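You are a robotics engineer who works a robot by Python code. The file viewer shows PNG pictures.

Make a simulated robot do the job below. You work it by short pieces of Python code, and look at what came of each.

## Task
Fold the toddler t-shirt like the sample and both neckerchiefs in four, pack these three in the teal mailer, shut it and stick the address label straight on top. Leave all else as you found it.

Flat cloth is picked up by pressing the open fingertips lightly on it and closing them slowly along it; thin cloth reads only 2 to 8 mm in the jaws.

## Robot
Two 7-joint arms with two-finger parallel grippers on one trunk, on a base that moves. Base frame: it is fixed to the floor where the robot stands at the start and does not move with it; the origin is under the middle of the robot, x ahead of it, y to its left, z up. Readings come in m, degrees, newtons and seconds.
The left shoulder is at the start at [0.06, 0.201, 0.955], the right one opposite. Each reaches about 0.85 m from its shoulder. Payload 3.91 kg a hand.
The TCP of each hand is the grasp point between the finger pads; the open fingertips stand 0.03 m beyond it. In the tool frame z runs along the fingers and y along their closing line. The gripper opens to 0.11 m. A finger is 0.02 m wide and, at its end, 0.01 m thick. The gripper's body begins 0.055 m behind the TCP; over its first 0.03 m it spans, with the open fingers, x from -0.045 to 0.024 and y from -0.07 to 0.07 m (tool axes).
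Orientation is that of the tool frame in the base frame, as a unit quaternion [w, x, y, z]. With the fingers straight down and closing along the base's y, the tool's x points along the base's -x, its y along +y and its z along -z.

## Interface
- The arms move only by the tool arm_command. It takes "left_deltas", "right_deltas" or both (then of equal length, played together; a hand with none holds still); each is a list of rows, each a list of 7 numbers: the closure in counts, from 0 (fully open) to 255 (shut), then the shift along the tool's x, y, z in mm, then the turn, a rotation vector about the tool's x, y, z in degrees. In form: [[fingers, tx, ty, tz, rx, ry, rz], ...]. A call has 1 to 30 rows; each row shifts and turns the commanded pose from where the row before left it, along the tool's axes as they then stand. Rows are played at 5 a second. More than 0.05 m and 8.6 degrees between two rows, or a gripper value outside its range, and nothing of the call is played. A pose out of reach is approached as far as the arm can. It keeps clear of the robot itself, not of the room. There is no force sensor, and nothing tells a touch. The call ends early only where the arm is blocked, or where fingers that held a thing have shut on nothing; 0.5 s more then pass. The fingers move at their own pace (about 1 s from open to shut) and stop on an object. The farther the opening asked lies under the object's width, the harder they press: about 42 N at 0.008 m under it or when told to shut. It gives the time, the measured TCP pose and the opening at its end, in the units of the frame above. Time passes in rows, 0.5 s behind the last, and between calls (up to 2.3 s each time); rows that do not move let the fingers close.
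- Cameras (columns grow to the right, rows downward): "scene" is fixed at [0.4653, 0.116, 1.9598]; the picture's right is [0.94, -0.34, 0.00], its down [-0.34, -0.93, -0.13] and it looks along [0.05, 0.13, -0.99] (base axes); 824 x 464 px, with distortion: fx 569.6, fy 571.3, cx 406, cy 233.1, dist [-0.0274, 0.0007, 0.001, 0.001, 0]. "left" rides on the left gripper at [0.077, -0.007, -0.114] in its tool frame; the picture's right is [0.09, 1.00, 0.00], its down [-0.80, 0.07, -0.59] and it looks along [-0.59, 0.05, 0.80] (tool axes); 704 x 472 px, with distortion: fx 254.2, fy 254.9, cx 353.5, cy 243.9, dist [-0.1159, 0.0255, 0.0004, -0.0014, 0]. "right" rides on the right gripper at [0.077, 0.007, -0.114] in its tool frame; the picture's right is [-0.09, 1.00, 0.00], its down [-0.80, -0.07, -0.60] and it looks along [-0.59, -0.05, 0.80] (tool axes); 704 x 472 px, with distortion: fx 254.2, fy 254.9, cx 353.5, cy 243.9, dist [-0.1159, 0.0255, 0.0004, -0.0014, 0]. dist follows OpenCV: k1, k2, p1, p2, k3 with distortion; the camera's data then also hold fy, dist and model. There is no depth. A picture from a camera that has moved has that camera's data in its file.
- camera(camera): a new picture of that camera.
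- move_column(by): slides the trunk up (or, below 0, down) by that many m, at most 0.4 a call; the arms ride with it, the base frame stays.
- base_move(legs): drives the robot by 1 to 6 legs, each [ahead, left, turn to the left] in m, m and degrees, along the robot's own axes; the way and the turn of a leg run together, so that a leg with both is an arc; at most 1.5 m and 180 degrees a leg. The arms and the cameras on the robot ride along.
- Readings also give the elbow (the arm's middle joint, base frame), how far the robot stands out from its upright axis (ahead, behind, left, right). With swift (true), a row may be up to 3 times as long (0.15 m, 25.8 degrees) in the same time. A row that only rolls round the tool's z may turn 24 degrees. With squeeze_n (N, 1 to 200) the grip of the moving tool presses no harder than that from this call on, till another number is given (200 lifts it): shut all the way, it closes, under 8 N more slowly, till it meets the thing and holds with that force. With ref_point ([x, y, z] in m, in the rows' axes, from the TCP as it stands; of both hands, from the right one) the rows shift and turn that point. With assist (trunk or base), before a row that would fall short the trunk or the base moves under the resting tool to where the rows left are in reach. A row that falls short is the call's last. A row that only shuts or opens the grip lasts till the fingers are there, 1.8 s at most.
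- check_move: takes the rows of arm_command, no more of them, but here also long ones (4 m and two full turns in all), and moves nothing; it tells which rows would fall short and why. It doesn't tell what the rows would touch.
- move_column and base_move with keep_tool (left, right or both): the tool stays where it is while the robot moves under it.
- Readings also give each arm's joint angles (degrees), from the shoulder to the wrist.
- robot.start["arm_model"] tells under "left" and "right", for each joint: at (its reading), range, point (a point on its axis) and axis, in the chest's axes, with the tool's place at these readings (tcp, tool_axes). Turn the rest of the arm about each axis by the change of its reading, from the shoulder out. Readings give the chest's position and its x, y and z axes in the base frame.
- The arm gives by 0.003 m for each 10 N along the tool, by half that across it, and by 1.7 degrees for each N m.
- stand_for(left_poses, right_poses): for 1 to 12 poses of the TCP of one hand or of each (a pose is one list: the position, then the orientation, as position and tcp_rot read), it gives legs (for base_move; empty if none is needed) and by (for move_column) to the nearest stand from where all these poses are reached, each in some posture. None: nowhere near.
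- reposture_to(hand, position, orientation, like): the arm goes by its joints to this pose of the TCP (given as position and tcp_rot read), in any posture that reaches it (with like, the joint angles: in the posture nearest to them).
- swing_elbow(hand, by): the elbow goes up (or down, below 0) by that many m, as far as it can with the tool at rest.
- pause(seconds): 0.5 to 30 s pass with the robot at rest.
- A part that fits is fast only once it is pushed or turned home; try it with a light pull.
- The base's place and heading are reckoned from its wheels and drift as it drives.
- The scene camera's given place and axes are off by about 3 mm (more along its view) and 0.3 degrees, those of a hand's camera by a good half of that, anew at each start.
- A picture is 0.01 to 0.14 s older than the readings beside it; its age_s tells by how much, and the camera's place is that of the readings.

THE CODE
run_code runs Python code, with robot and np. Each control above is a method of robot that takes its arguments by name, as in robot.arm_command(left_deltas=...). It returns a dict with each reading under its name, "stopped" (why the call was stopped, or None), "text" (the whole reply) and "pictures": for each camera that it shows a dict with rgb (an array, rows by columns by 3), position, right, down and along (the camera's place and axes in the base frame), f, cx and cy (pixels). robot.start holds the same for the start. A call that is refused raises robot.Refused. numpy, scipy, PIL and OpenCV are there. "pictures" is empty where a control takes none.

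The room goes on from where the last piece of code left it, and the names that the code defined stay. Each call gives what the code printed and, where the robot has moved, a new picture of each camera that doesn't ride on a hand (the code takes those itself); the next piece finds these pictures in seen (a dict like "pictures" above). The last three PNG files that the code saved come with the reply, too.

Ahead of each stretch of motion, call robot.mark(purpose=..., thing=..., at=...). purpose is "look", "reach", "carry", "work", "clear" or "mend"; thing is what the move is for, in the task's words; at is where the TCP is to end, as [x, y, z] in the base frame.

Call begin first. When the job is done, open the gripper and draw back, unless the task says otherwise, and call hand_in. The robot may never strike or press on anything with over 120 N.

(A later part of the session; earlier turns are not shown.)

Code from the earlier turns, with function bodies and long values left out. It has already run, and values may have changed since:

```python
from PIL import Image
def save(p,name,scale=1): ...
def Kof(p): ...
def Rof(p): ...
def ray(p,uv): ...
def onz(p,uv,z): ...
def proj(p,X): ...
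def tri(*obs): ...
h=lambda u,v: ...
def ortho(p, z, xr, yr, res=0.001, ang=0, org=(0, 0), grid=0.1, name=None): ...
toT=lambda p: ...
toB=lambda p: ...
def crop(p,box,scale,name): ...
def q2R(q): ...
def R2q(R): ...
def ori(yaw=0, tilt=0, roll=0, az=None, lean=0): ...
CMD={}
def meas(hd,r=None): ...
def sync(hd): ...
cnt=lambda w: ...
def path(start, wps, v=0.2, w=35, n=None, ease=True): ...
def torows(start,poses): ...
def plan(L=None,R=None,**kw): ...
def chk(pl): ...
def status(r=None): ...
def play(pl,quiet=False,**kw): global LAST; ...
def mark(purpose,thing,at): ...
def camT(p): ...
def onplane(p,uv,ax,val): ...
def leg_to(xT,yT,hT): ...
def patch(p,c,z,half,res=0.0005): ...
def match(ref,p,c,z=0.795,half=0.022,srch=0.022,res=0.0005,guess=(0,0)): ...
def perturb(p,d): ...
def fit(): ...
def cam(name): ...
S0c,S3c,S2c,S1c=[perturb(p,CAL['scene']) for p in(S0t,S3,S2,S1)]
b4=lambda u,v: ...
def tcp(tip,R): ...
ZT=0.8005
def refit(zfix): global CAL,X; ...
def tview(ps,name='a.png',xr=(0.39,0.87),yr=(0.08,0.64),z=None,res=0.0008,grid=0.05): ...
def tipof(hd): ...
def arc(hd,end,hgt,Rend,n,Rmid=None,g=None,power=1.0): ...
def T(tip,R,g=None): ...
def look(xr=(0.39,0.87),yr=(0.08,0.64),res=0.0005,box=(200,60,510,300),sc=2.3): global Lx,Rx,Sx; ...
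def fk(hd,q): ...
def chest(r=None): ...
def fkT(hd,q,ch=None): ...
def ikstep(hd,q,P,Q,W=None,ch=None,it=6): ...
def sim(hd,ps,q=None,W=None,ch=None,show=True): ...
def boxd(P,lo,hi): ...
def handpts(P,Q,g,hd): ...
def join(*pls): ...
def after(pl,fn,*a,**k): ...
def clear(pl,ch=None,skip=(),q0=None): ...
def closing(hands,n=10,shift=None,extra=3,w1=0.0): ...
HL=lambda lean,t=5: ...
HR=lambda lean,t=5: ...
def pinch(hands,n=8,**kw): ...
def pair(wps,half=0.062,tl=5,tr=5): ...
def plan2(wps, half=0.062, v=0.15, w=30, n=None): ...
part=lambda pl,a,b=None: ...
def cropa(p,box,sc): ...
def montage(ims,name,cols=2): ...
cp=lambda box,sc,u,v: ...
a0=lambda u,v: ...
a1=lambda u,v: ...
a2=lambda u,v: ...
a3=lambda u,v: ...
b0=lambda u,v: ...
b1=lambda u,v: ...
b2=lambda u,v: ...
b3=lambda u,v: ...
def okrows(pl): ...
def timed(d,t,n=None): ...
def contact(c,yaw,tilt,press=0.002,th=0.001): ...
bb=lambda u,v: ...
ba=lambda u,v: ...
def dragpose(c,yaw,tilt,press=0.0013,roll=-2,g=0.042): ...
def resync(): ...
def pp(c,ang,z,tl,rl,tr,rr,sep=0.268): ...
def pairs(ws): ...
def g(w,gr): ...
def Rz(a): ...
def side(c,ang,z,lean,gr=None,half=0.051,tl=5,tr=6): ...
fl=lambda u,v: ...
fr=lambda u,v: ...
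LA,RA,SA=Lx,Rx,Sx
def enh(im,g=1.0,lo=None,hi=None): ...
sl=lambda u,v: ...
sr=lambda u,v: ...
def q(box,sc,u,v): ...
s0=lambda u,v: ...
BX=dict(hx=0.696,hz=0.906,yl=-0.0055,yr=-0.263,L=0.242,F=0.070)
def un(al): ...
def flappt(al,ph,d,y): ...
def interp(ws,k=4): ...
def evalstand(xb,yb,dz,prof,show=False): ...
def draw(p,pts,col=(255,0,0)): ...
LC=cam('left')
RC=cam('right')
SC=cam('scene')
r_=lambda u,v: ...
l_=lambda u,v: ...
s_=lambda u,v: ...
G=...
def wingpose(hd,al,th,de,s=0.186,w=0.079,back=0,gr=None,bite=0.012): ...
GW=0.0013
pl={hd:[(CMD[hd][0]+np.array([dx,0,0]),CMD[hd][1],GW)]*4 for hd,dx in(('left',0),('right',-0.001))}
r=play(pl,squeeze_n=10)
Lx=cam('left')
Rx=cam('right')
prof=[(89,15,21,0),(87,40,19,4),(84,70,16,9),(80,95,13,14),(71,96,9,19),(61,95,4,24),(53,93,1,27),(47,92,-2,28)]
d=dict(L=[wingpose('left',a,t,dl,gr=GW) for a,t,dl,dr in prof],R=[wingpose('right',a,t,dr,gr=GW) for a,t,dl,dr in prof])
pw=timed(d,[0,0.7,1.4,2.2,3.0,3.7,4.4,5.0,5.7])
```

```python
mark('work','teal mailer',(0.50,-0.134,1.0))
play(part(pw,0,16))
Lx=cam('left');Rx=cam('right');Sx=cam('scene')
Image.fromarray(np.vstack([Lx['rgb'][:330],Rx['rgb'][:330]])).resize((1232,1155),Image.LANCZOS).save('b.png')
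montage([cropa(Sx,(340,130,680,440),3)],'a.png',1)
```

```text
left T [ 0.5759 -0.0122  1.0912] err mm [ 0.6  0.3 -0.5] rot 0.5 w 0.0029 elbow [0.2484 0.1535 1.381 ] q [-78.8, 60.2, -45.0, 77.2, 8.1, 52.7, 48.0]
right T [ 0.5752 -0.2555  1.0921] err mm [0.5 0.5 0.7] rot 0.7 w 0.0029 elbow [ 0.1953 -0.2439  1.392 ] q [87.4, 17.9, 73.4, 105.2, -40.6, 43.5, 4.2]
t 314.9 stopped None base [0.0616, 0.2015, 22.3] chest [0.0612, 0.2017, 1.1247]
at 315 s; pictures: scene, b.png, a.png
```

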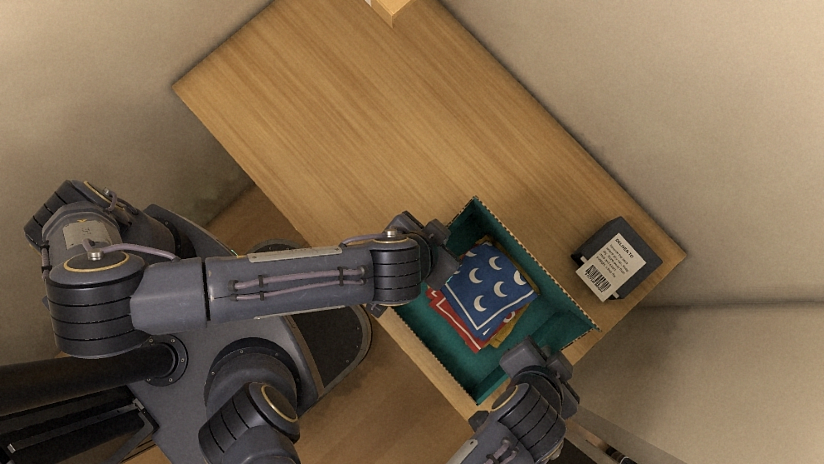

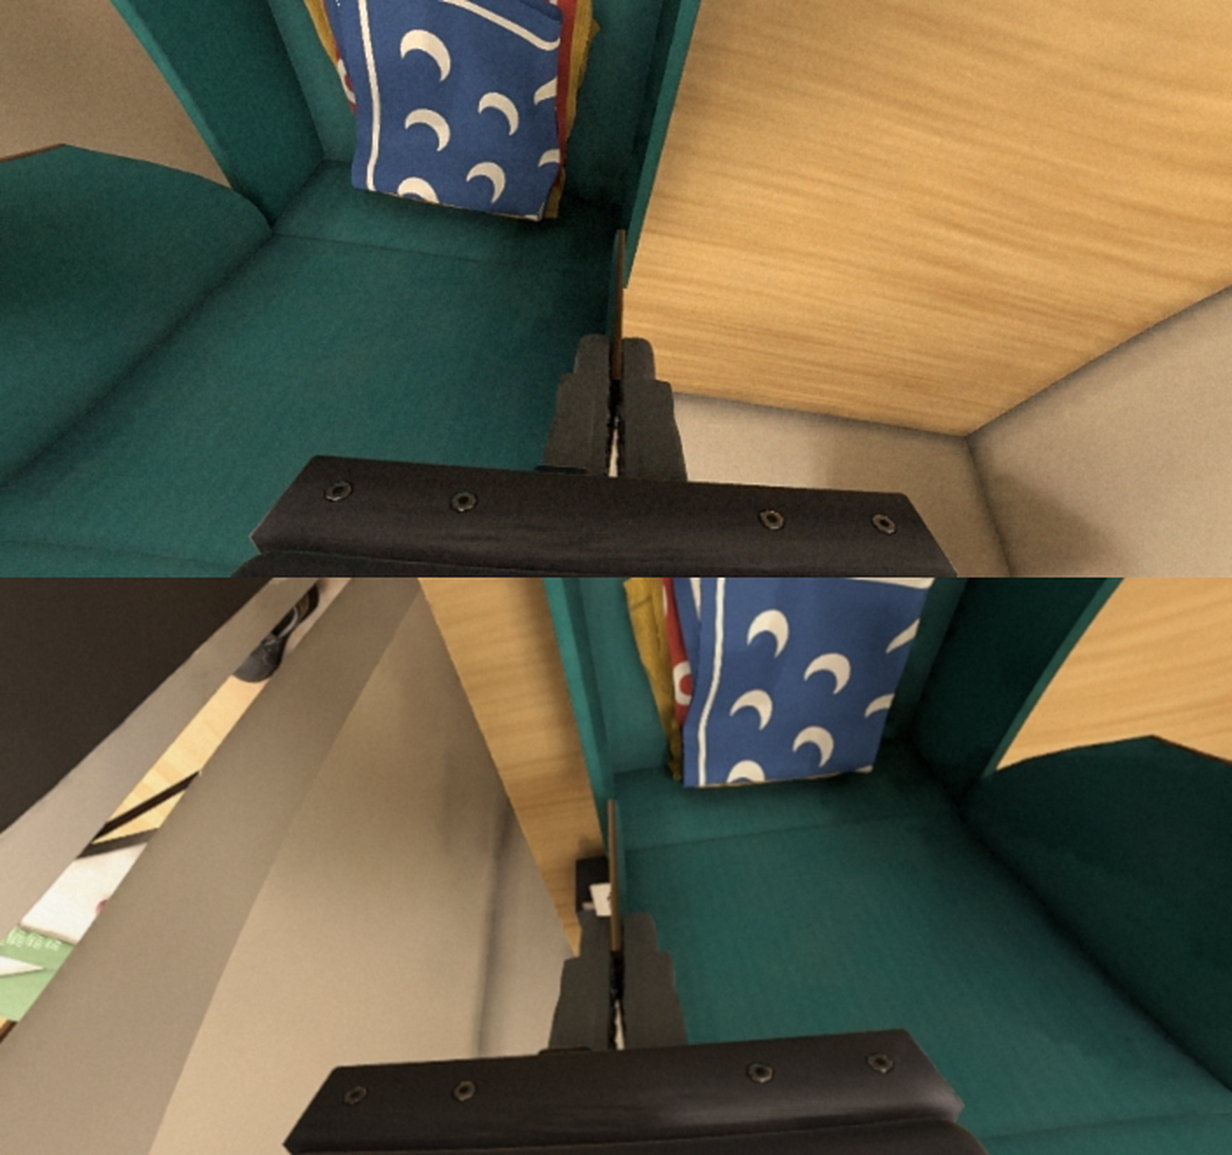

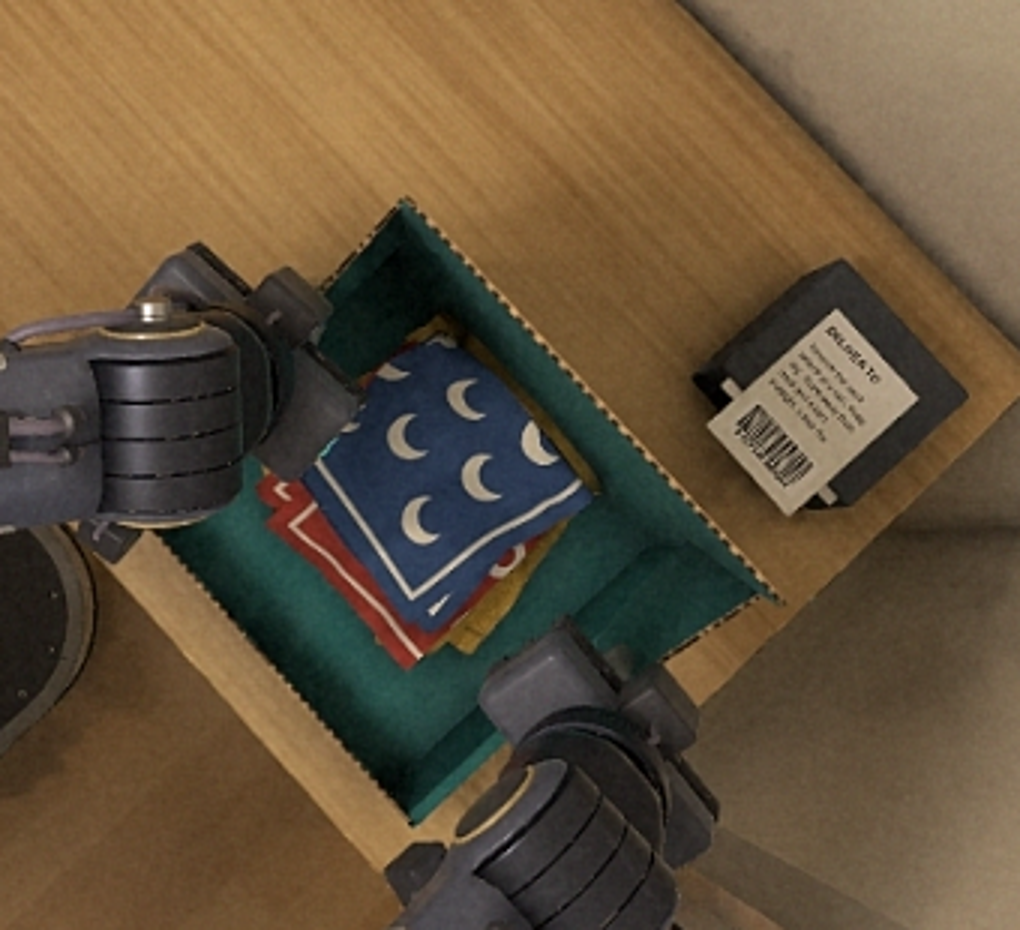

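```python
play(part(pw,16,30))
Lx=cam('left');Rx=cam('right');Sx=cam('scene')
def lidpts(al,ph=0,th=92):
    u,n=un(al);H=lambda y:np.array([BX['hx'],y,BX['hz']]);P=[]
    for y,sg in((BX['yl'],1),(BX['yr'],-1)):
        d=sg*np.cos(np.radians(th))*np.array([0,1,0])+np.sin(np.radians(th))*n
        P+=[H(y)+u*0.24,H(y)+u*0.098+d*0.092,H(y)+u*0.197+d*0.092,flappt(al,ph,0.07,y-sg*0.018)[0]]
    return P
Image.fromarray(np.vstack([draw(Lx,lidpts(47))[:330],draw(Rx,lidpts(47))[:330]])).resize((1232,1155),Image.LANCZOS).save('b.png')
montage([cropa(dict(rgb=draw(Sx,lidpts(47))),(300,150,640,464),3)],'a.png',1)
```

```text
left T [ 0.4982 -0.0083  1.0024] err mm [ 0.1 -0.5 -0.4] rot 0.4 w 0.0029 elbow [0.1943 0.14   1.375 ] q [-89.5, 62.2, -33.2, 101.6, -36.3, 28.1, 99.6]
right T [ 0.4921 -0.2609  0.9964] err mm [-0.8 -0.4  1.3] rot 0.7 w 0.0029 elbow [ 0.0819 -0.3153  1.281 ] q [117.5, 44.2, 64.3, 134.6, -59.7, -28.6, -23.8]
t 319.1 stopped None base [0.0616, 0.2016, 22.3] chest [0.0604, 0.2011, 1.1246]
at 319 s; pictures: scene, b.png, a.png
```

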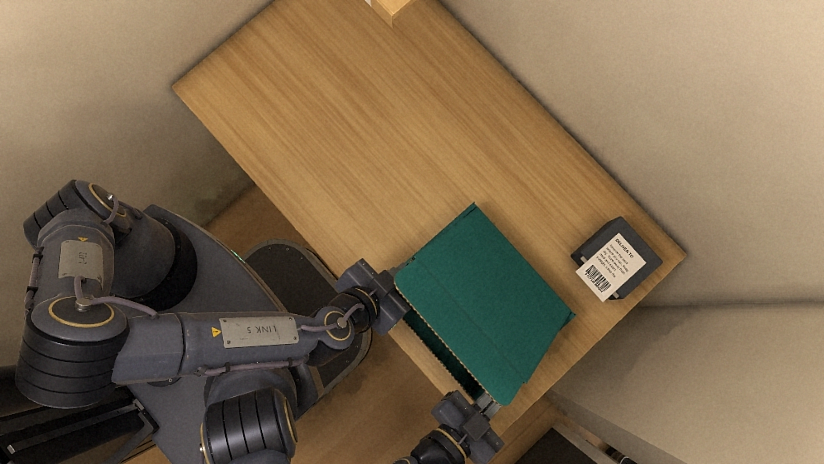

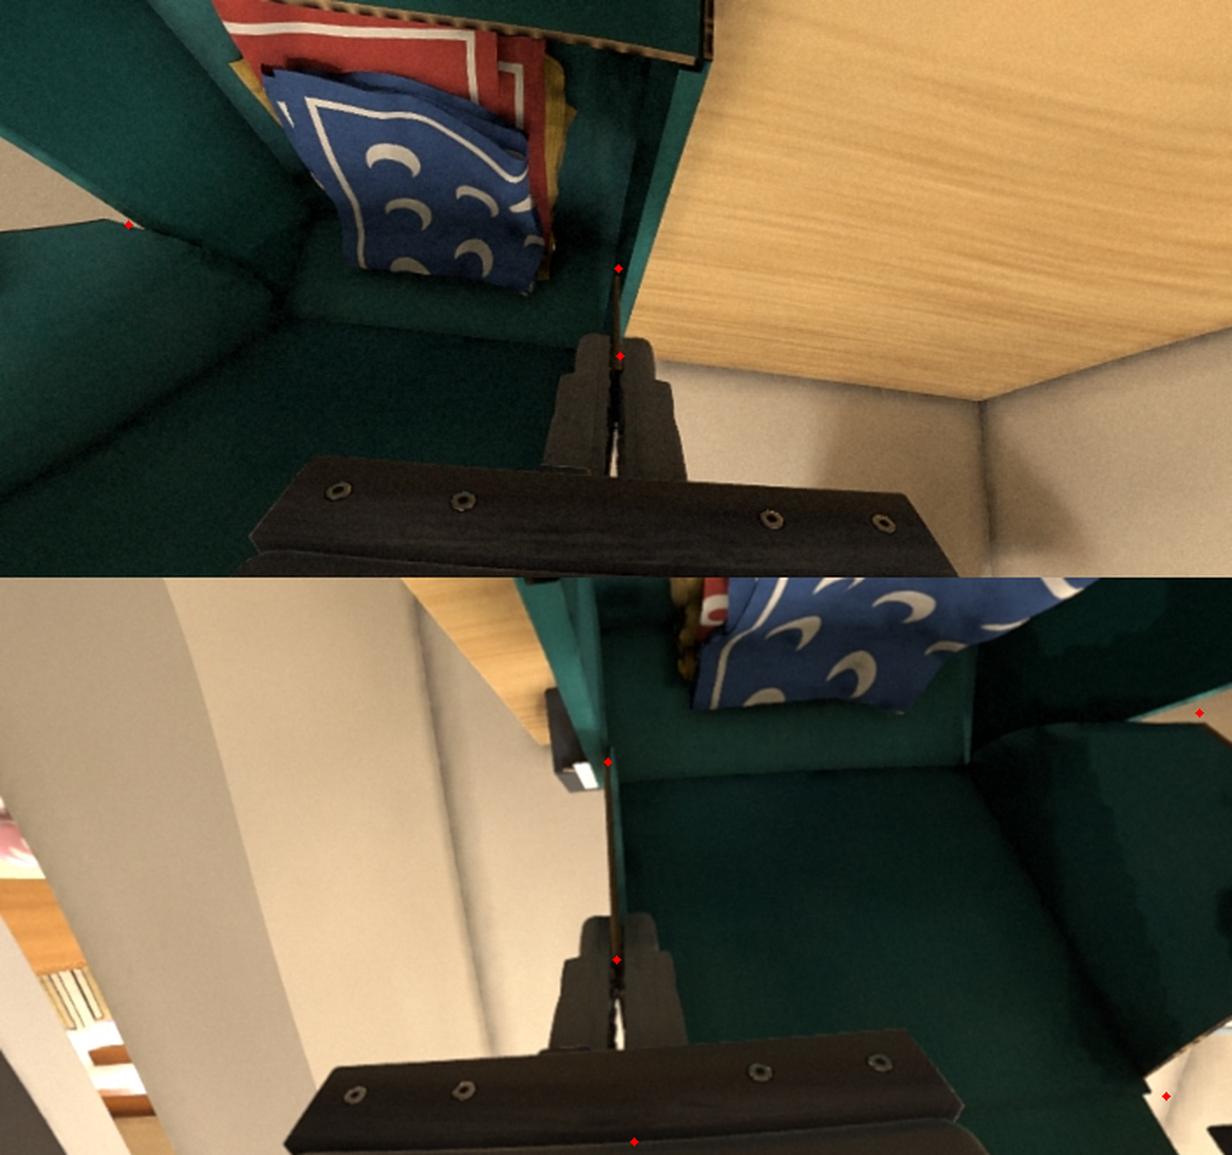

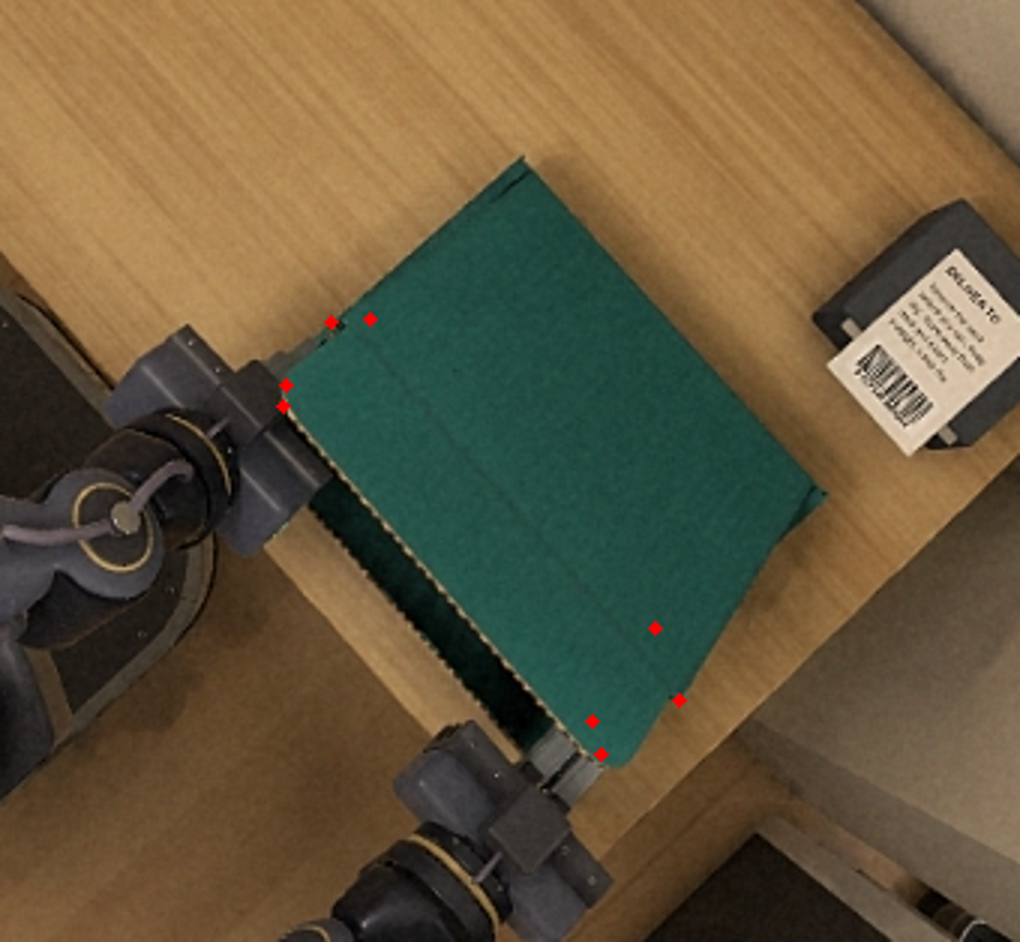

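```python
def pushpose(al,ph,lam,y=-0.11,dc=0.045,gap=0,gr=0.004):
    R=ori(0,lam,0);xt=R[:,0]
    pn,out=flappt(al,ph,dc+0.01,y);pf_,_=flappt(al,ph,dc-0.01,y)
    if xt@out<0: tip=pn+(0.0012+gap)*out-0.01*xt
    else: tip=pf_+(0.0012+gap)*out+0.01*xt
    return T(tip,R,gr)
resync_left=meas('left') if False else None
w0=wingpose('left',47,92,-2,gr=0.02)
W=[w0,wingpose('left',47,92,-2,back=0.038,gr=0.02),
   T((0.468,0.05,1.03),ori(0,38,0),0.016),T((0.468,0.075,1.10),ori(0,26,0),0.01),T((0.482,0.02,1.165),ori(0,15,0),0.004),T((0.497,-0.08,1.158),ori(0,11,0),0.004),pushpose(47,0,10,gap=0.008)]
p1=timed(dict(L=W),[0,0.5,1.2,1.9,2.6,3.4,4.2,4.9])
def lidclear(pl,al,ph=0):
    u,n=un(al);H=np.array([BX['hx'],0,BX['hz']])
    for hd,ps in pl.items():
        m=[]
        for P,Q,g_ in ps:
            hp,fp=handpts(P,Q,g_,hd);X=np.vstack([hp,fp]);s=(X-H)@u;w=(X-H)@n
            loc=np.c_[s,X[:,1],w];a=boxd(loc,(0,-0.265,-0.0012),(0.24,-0.003,0.0012)).min()
            c,sn=np.cos(np.radians(ph)),np.sin(np.radians(ph));loc=np.c_[(s-0.24)*c+w*sn,X[:,1],-(s-0.24)*sn+w*c]
            m.append((round(a*1000),round(boxd(loc,(0,-0.259,-0.0012),(0.07,-0.011,0.0012)).min()*1000)))
        print(hd,m)
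clear(p1,skip=('lid','lidtop'));lidclear(p1,47);chk(p1)
```

```text
left end q [-68.  63. -15.  46.  -5.  84.  59.] elbow [0.3051 0.1553 1.3652] max elbow y 0.309 wrist [ 0.4691 -0.1101  1.3622] err 0.0000
    {}
    arms apart 56 6
left [(36, 27), (36, 27), (36, 27), (40, 27), (49, 26), (61, 27), (66, 27), (70, 30), (75, 40), (79, 51), (77, 43), (77, 42), (82, 52), (87, 64), (90, 63), (92, 51), (95, 42), (93, 32), (90, 28), (87, 26), (83, 23), (79, 21), (73, 17), (64, 13), (55, 10), (51, 8)]
rows [26] every row is in reach
at 319 s; pictures: scene
```

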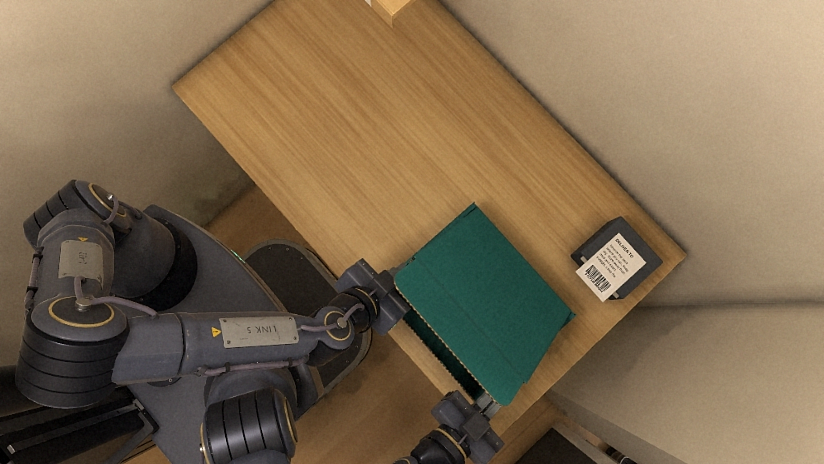

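```python
mark('reach','teal mailer',(0.505,-0.11,1.16))
play(p1)
Lx=cam('left');Rx=cam('right');Sx=cam('scene')
Image.fromarray(np.vstack([draw(Lx,lidpts(47))[:330],draw(Rx,lidpts(47))[:330]])).resize((1232,1155),Image.LANCZOS).save('b.png')
```

```text
left T [ 0.5051 -0.1096  1.1597] err mm [ 0.5  0.4 -0.6] rot 0.3 w 0.0042 elbow [0.3118 0.1633 1.367 ] q [-66.3, 62.2, -10.7, 46.5, -9.3, 84.0, 60.8]
right T [ 0.4924 -0.2613  0.9953] err mm [-0.5 -0.9  0.2] rot 0.6 w 0.0029 elbow [ 0.0819 -0.3153  1.28  ] q [117.3, 44.3, 63.9, 134.6, -59.4, -28.8, -24.2]
t 325.1 stopped None base [0.0616, 0.2015, 22.3] chest [0.0608, 0.2012, 1.1247]
at 325 s; pictures: scene, b.png
```

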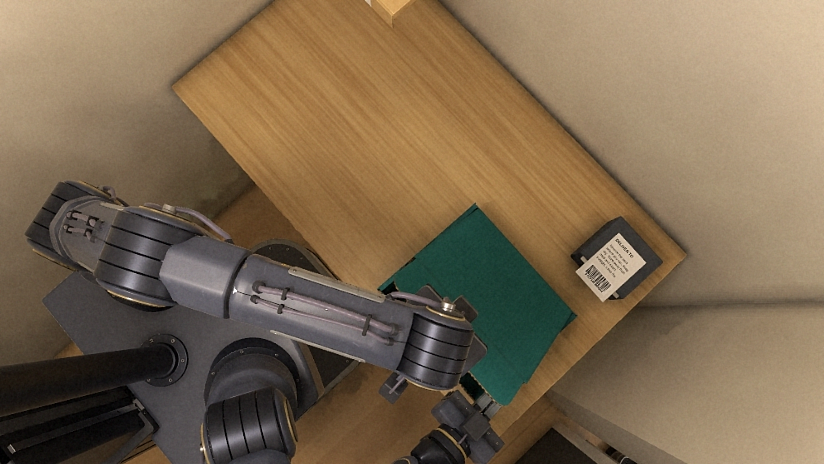

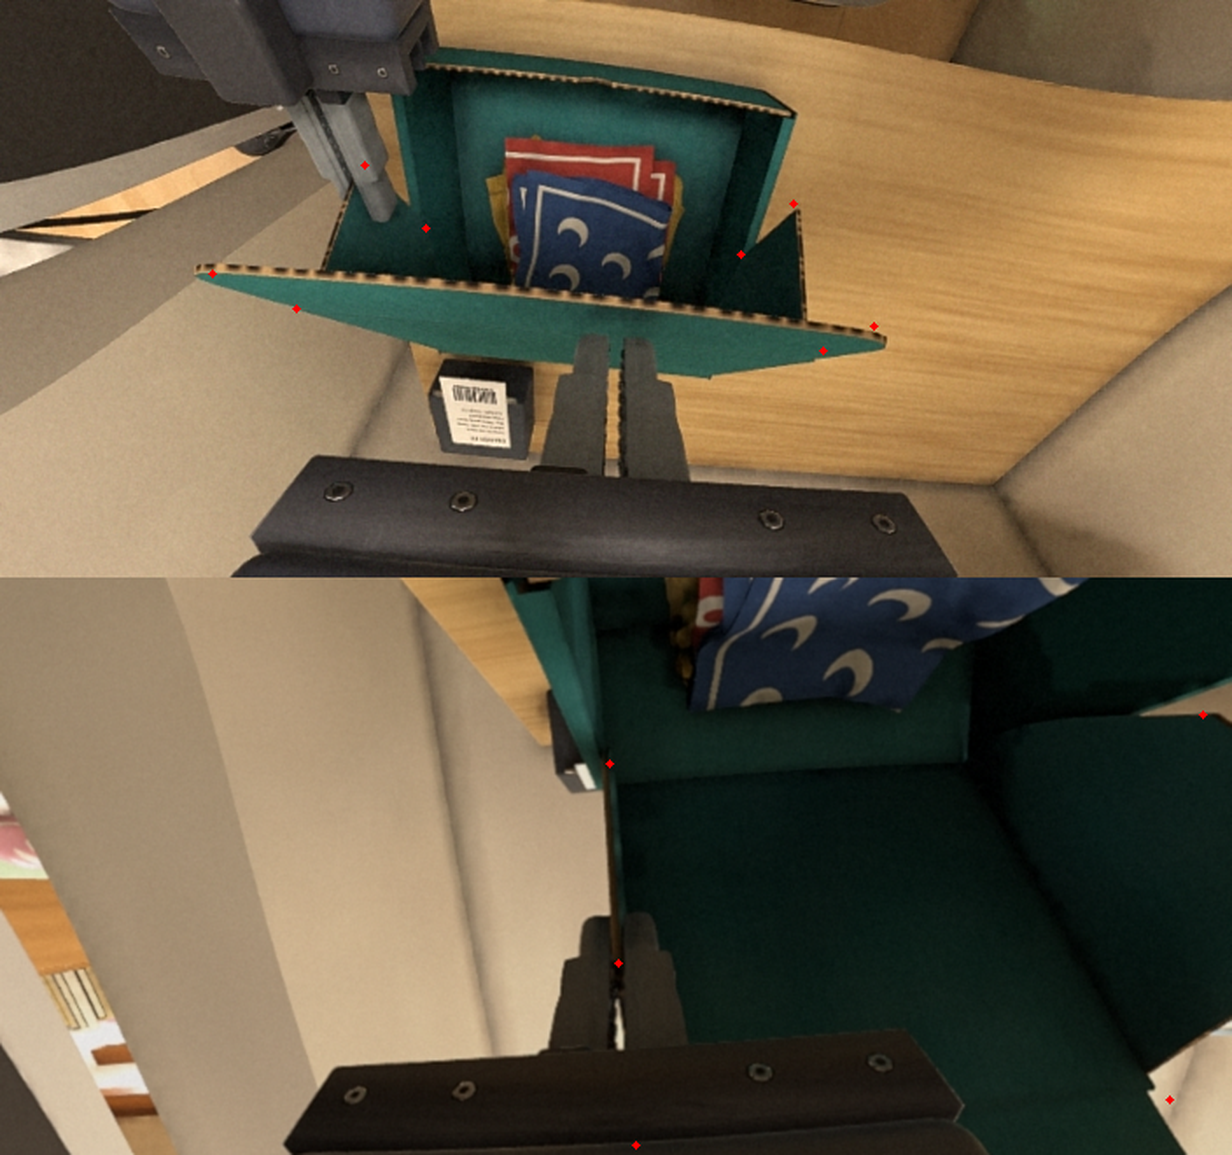

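```python
montage([cropa(Lx,(400,40,520,225),5),cropa(Lx,(100,15,260,200),5)],'b.png',2)
montage([cropa(Sx,(455,190,495,230),12),cropa(Sx,(555,295,595,335),12),cropa(Sx,(365,265,405,305),12),cropa(Sx,(490,370,530,410),12)],'a.png',2)
```

```text
at 325 s; pictures: b.png, a.png
```

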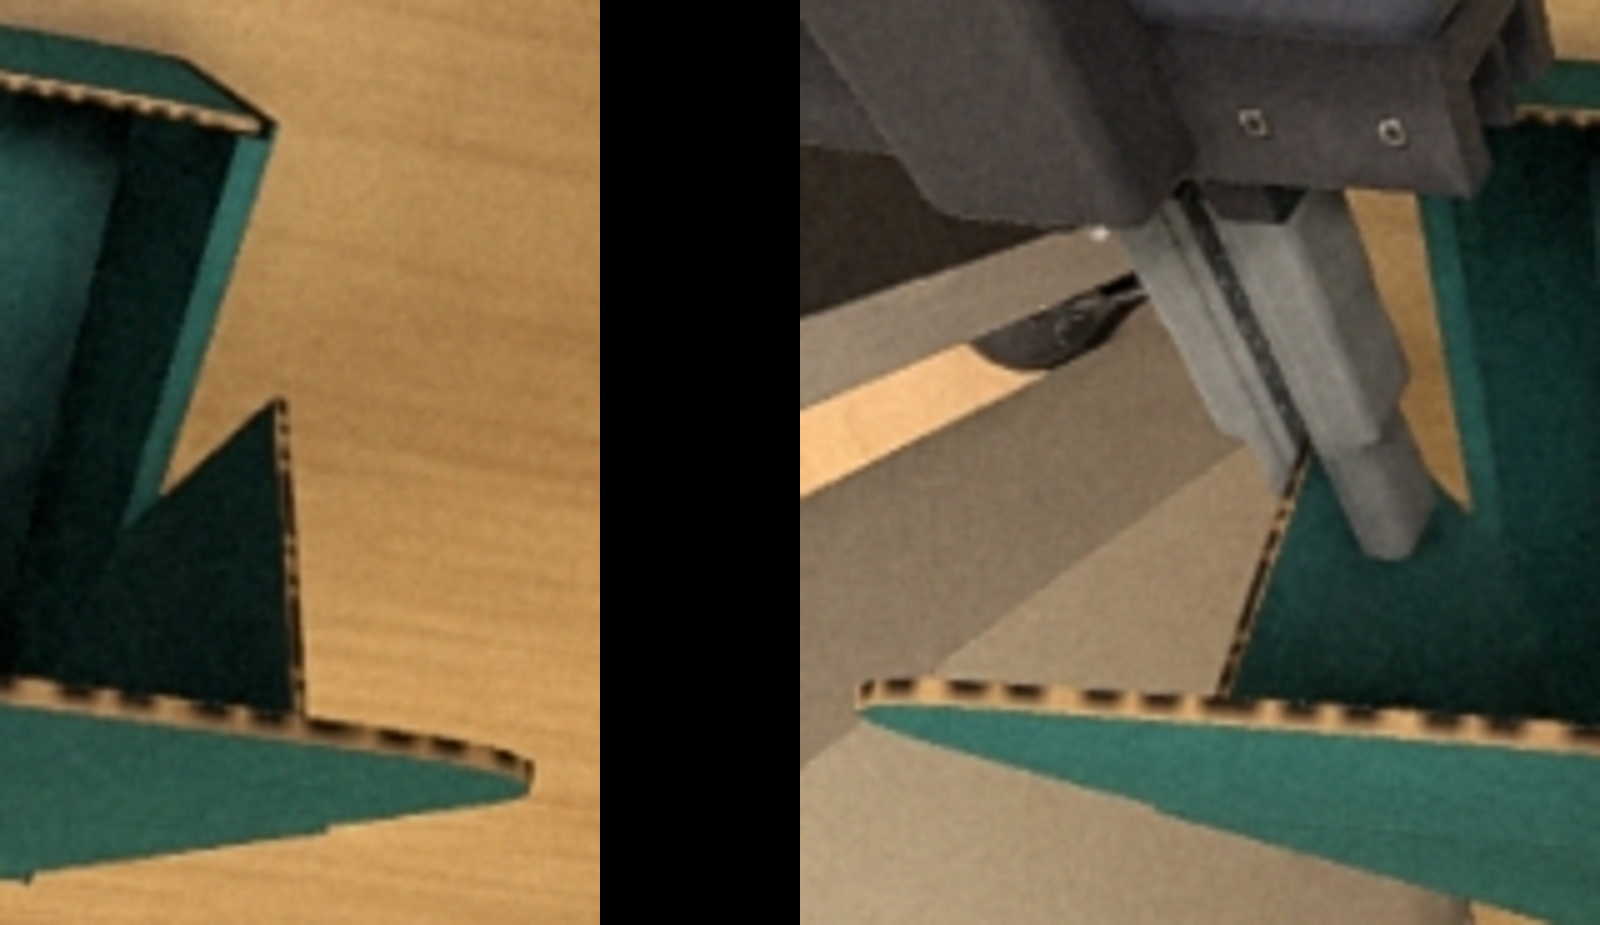

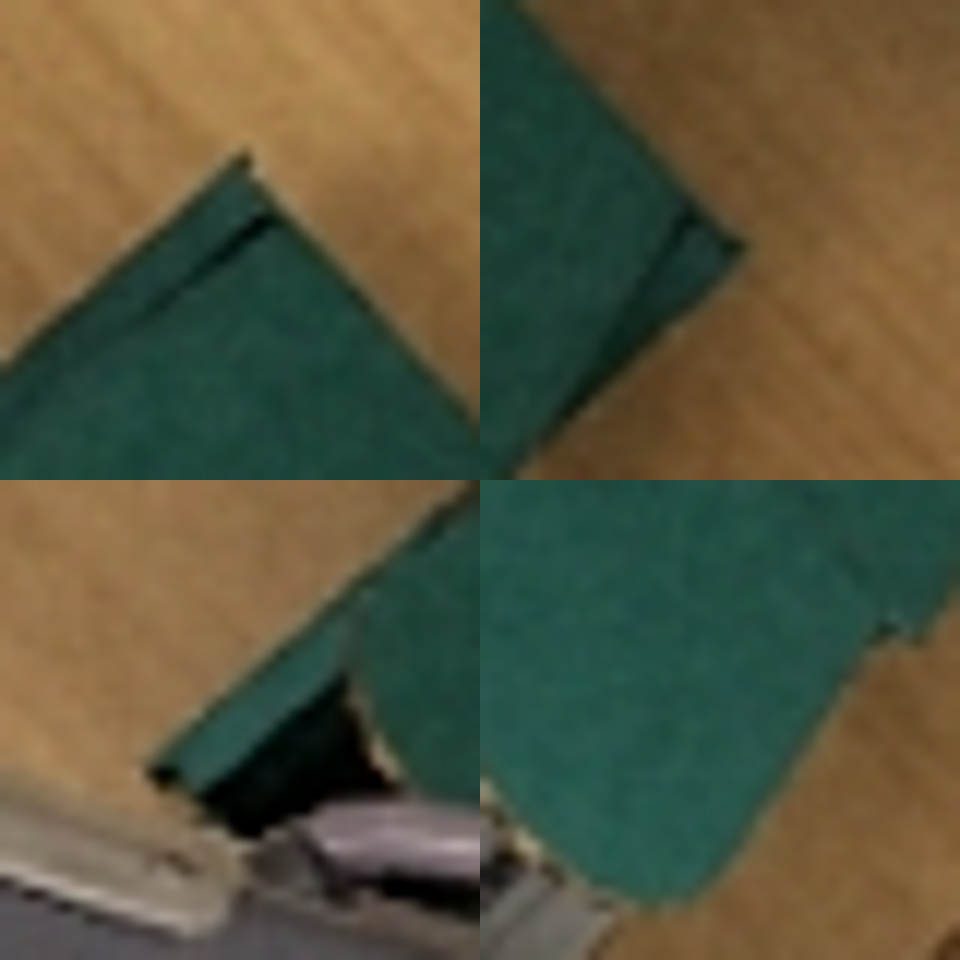

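```python
print('backL',onz(Sx,q((455,190),12,248,150),0.906),'backR',onz(Sx,q((555,295),12,750-480,243),0.906),'frontL',onz(Sx,q((365,265),12,143,770-480),0.906))
print('frontL before',onz(S0c,s0(60,685),0.906),'frontR before',onz(S0c,s0(472,1146),0.906))
print('frontL tri',tri((Sx,q((365,265),12,143,770-480)),(Lx,q((400,40),5,278,124))))
print('lid corner R',tri((Sx,q((490,370),12,922-480,642-480)),(Lx,q((100,15),5,1155-800,810))))
print('front wall top',[np.round(onz(Lx,uv,0.905),4) for uv in (q((400,40),5,255,125),q((400,40),5,10,84),q((100,15),5,1530-800,117))])
print('lid corner L',onplane(Lx,q((400,40),5,328,830),1,-0.004))
H=np.array([0.6945,0,0.907])
for nm,uv in (('flap edge L',q((400,40),5,400,738)),('flap edge M',(350,168.3)),('flap edge R',q((100,15),5,1000-800,692))):
    print(nm,[np.round(onz(Lx,uv,z),4) for z in (1.13,1.135)])
```

```text
backL [ 0.7023 -0.0001  0.906 ] backR [ 0.6954 -0.2786  0.906 ] frontL [0.4565 0.0057 0.906 ]
frontL before [0.4525 0.0055 0.906 ] frontR before [ 0.4506 -0.2726  0.906 ]
frontL tri (array([0.4565, 0.0055, 0.9095]), array([0.0001, 0.0001]))
lid corner R (array([ 0.5311, -0.2635,  1.0817]), array([0.0004, 0.0004]))
front wall top [array([0.4581, 0.0015, 0.905 ]), array([ 0.4573, -0.0593,  0.905 ]), array([ 0.453 , -0.2421,  0.905 ])]
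lid corner L [ 0.5403 -0.004   1.0778]
flap edge L [array([ 0.4878, -0.0325,  1.13  ]), array([ 0.4848, -0.0357,  1.135 ])]
flap edge M [array([ 0.4844, -0.1124,  1.13  ]), array([ 0.4815, -0.1125,  1.135 ])]
flap edge R [array([ 0.4828, -0.236 ,  1.13  ]), array([ 0.48  , -0.2313,  1.135 ])]
at 325 s; pictures: none, as the robot has not moved
```

```python
def pushL(al,ph,lam,**k):
    h0=BX['hx'];BX['hx']=0.6975
    try: return pushpose(al,ph,lam,**k)
    finally: BX['hx']=h0
W=[pushL(47,ph,10+ph*0.09) for ph in (4,20,38,56,74,92,108)]
p2=timed(dict(L=W),[0,0.5,1.0,1.5,2.0,2.5,3.0,3.6])
clear(p2,skip=('lid','lidtop'));chk(p2)
mark('work','teal mailer',(0.49,-0.11,1.07))
play(part(p2,0,9))
Lx=cam('left');Rx=cam('right');Sx=cam('scene')
Image.fromarray(np.vstack([Lx['rgb'][:330],Rx['rgb'][:330]])).resize((1232,1155),Image.LANCZOS).save('b.png')
```

```text
left end q [-72.  63. -15.  65. -15.  63.  69.] elbow [0.2837 0.1488 1.369 ] max elbow y 0.162 wrist [ 0.4271 -0.1101  1.2703] err 0.0000
    {}
    arms apart 80 13
rows [19] every row is in reach
left T [ 0.481 -0.11   1.121] err mm [-0.8  0.   5.2] rot 0.3 w 0.0038 elbow [0.2888 0.1651 1.379 ] q [-70.6, 59.9, -12.1, 59.5, -11.6, 72.6, 65.6]
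right T [ 0.4933 -0.2612  0.9937] err mm [ 0.4 -0.8 -1.4] rot 0.5 w 0.0029 elbow [ 0.0812 -0.3172  1.276 ] q [117.2, 45.1, 63.9, 134.1, -60.2, -28.3, -23.7]
t 327.4 stopped None base [0.0616, 0.2015, 22.3] chest [0.0606, 0.2011, 1.1247]
at 327 s; pictures: scene, b.png
```

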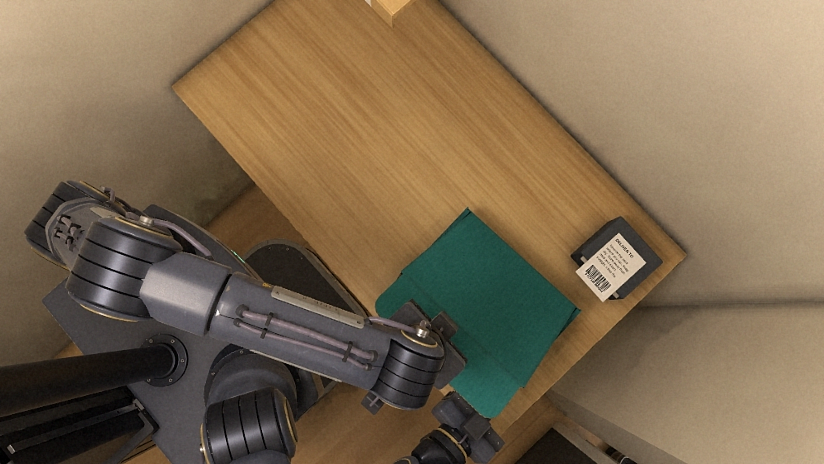

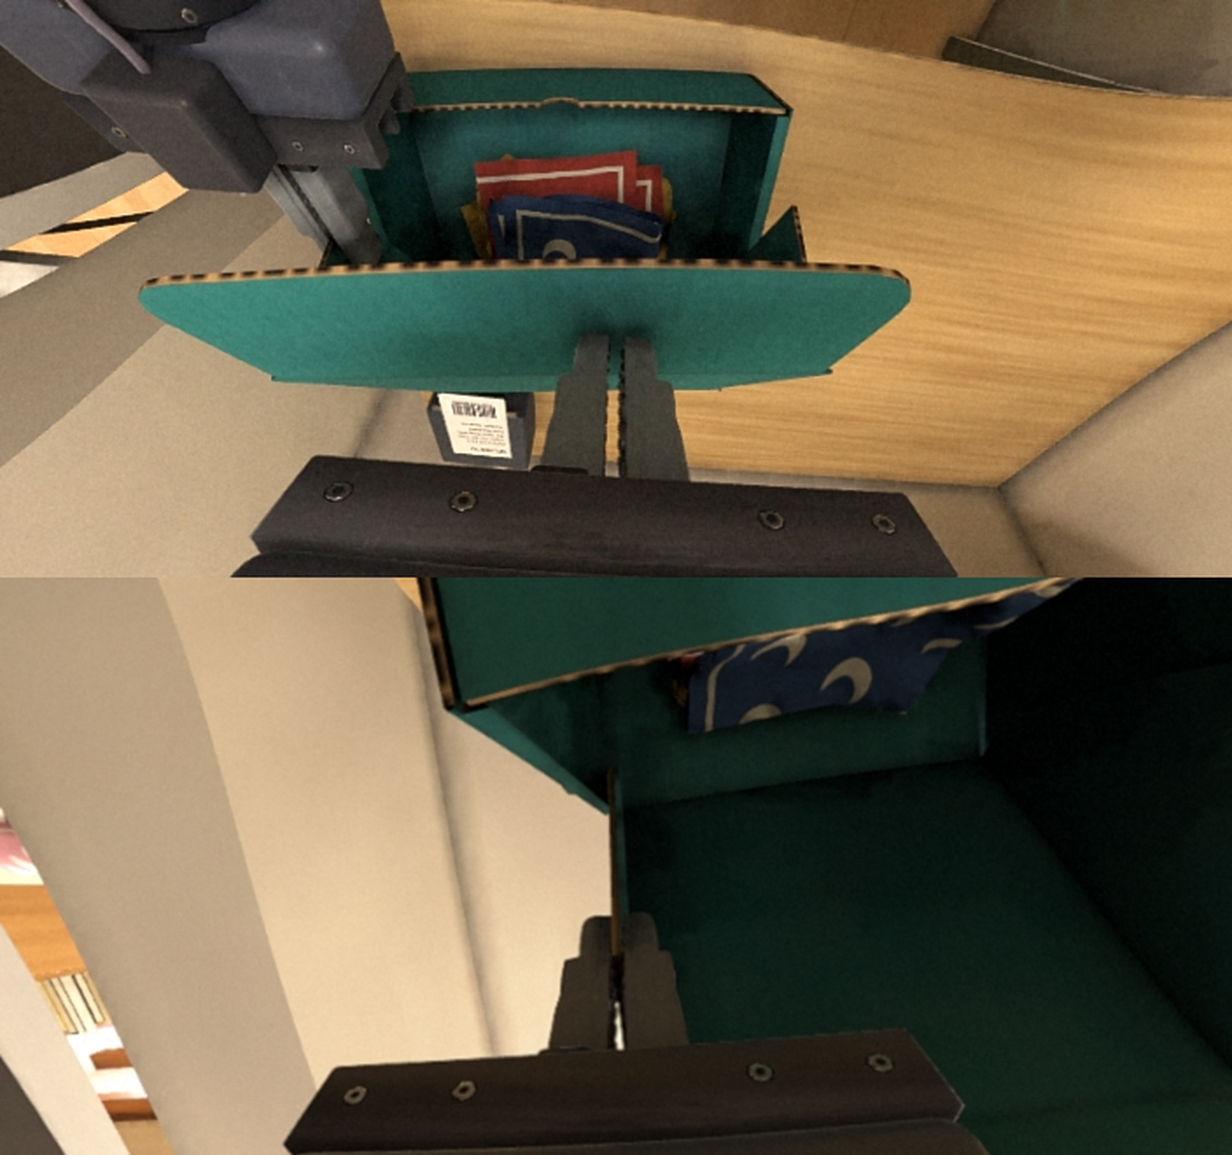

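```python
LD,RD_,SD=Lx,Rx,Sx
montage([cropa(Lx,(400,25,530,230),5),cropa(Lx,(70,30,260,235),5)],'b.png',2)
montage([cropa(Sx,(360,190,610,440),4.5)],'a.png',1)
Image.fromarray(enh(Rx['rgb'],0.6,hi=200)).resize((1408,944),Image.LANCZOS).save('c.png')
```

```text
at 327 s; pictures: b.png, a.png, c.png
```

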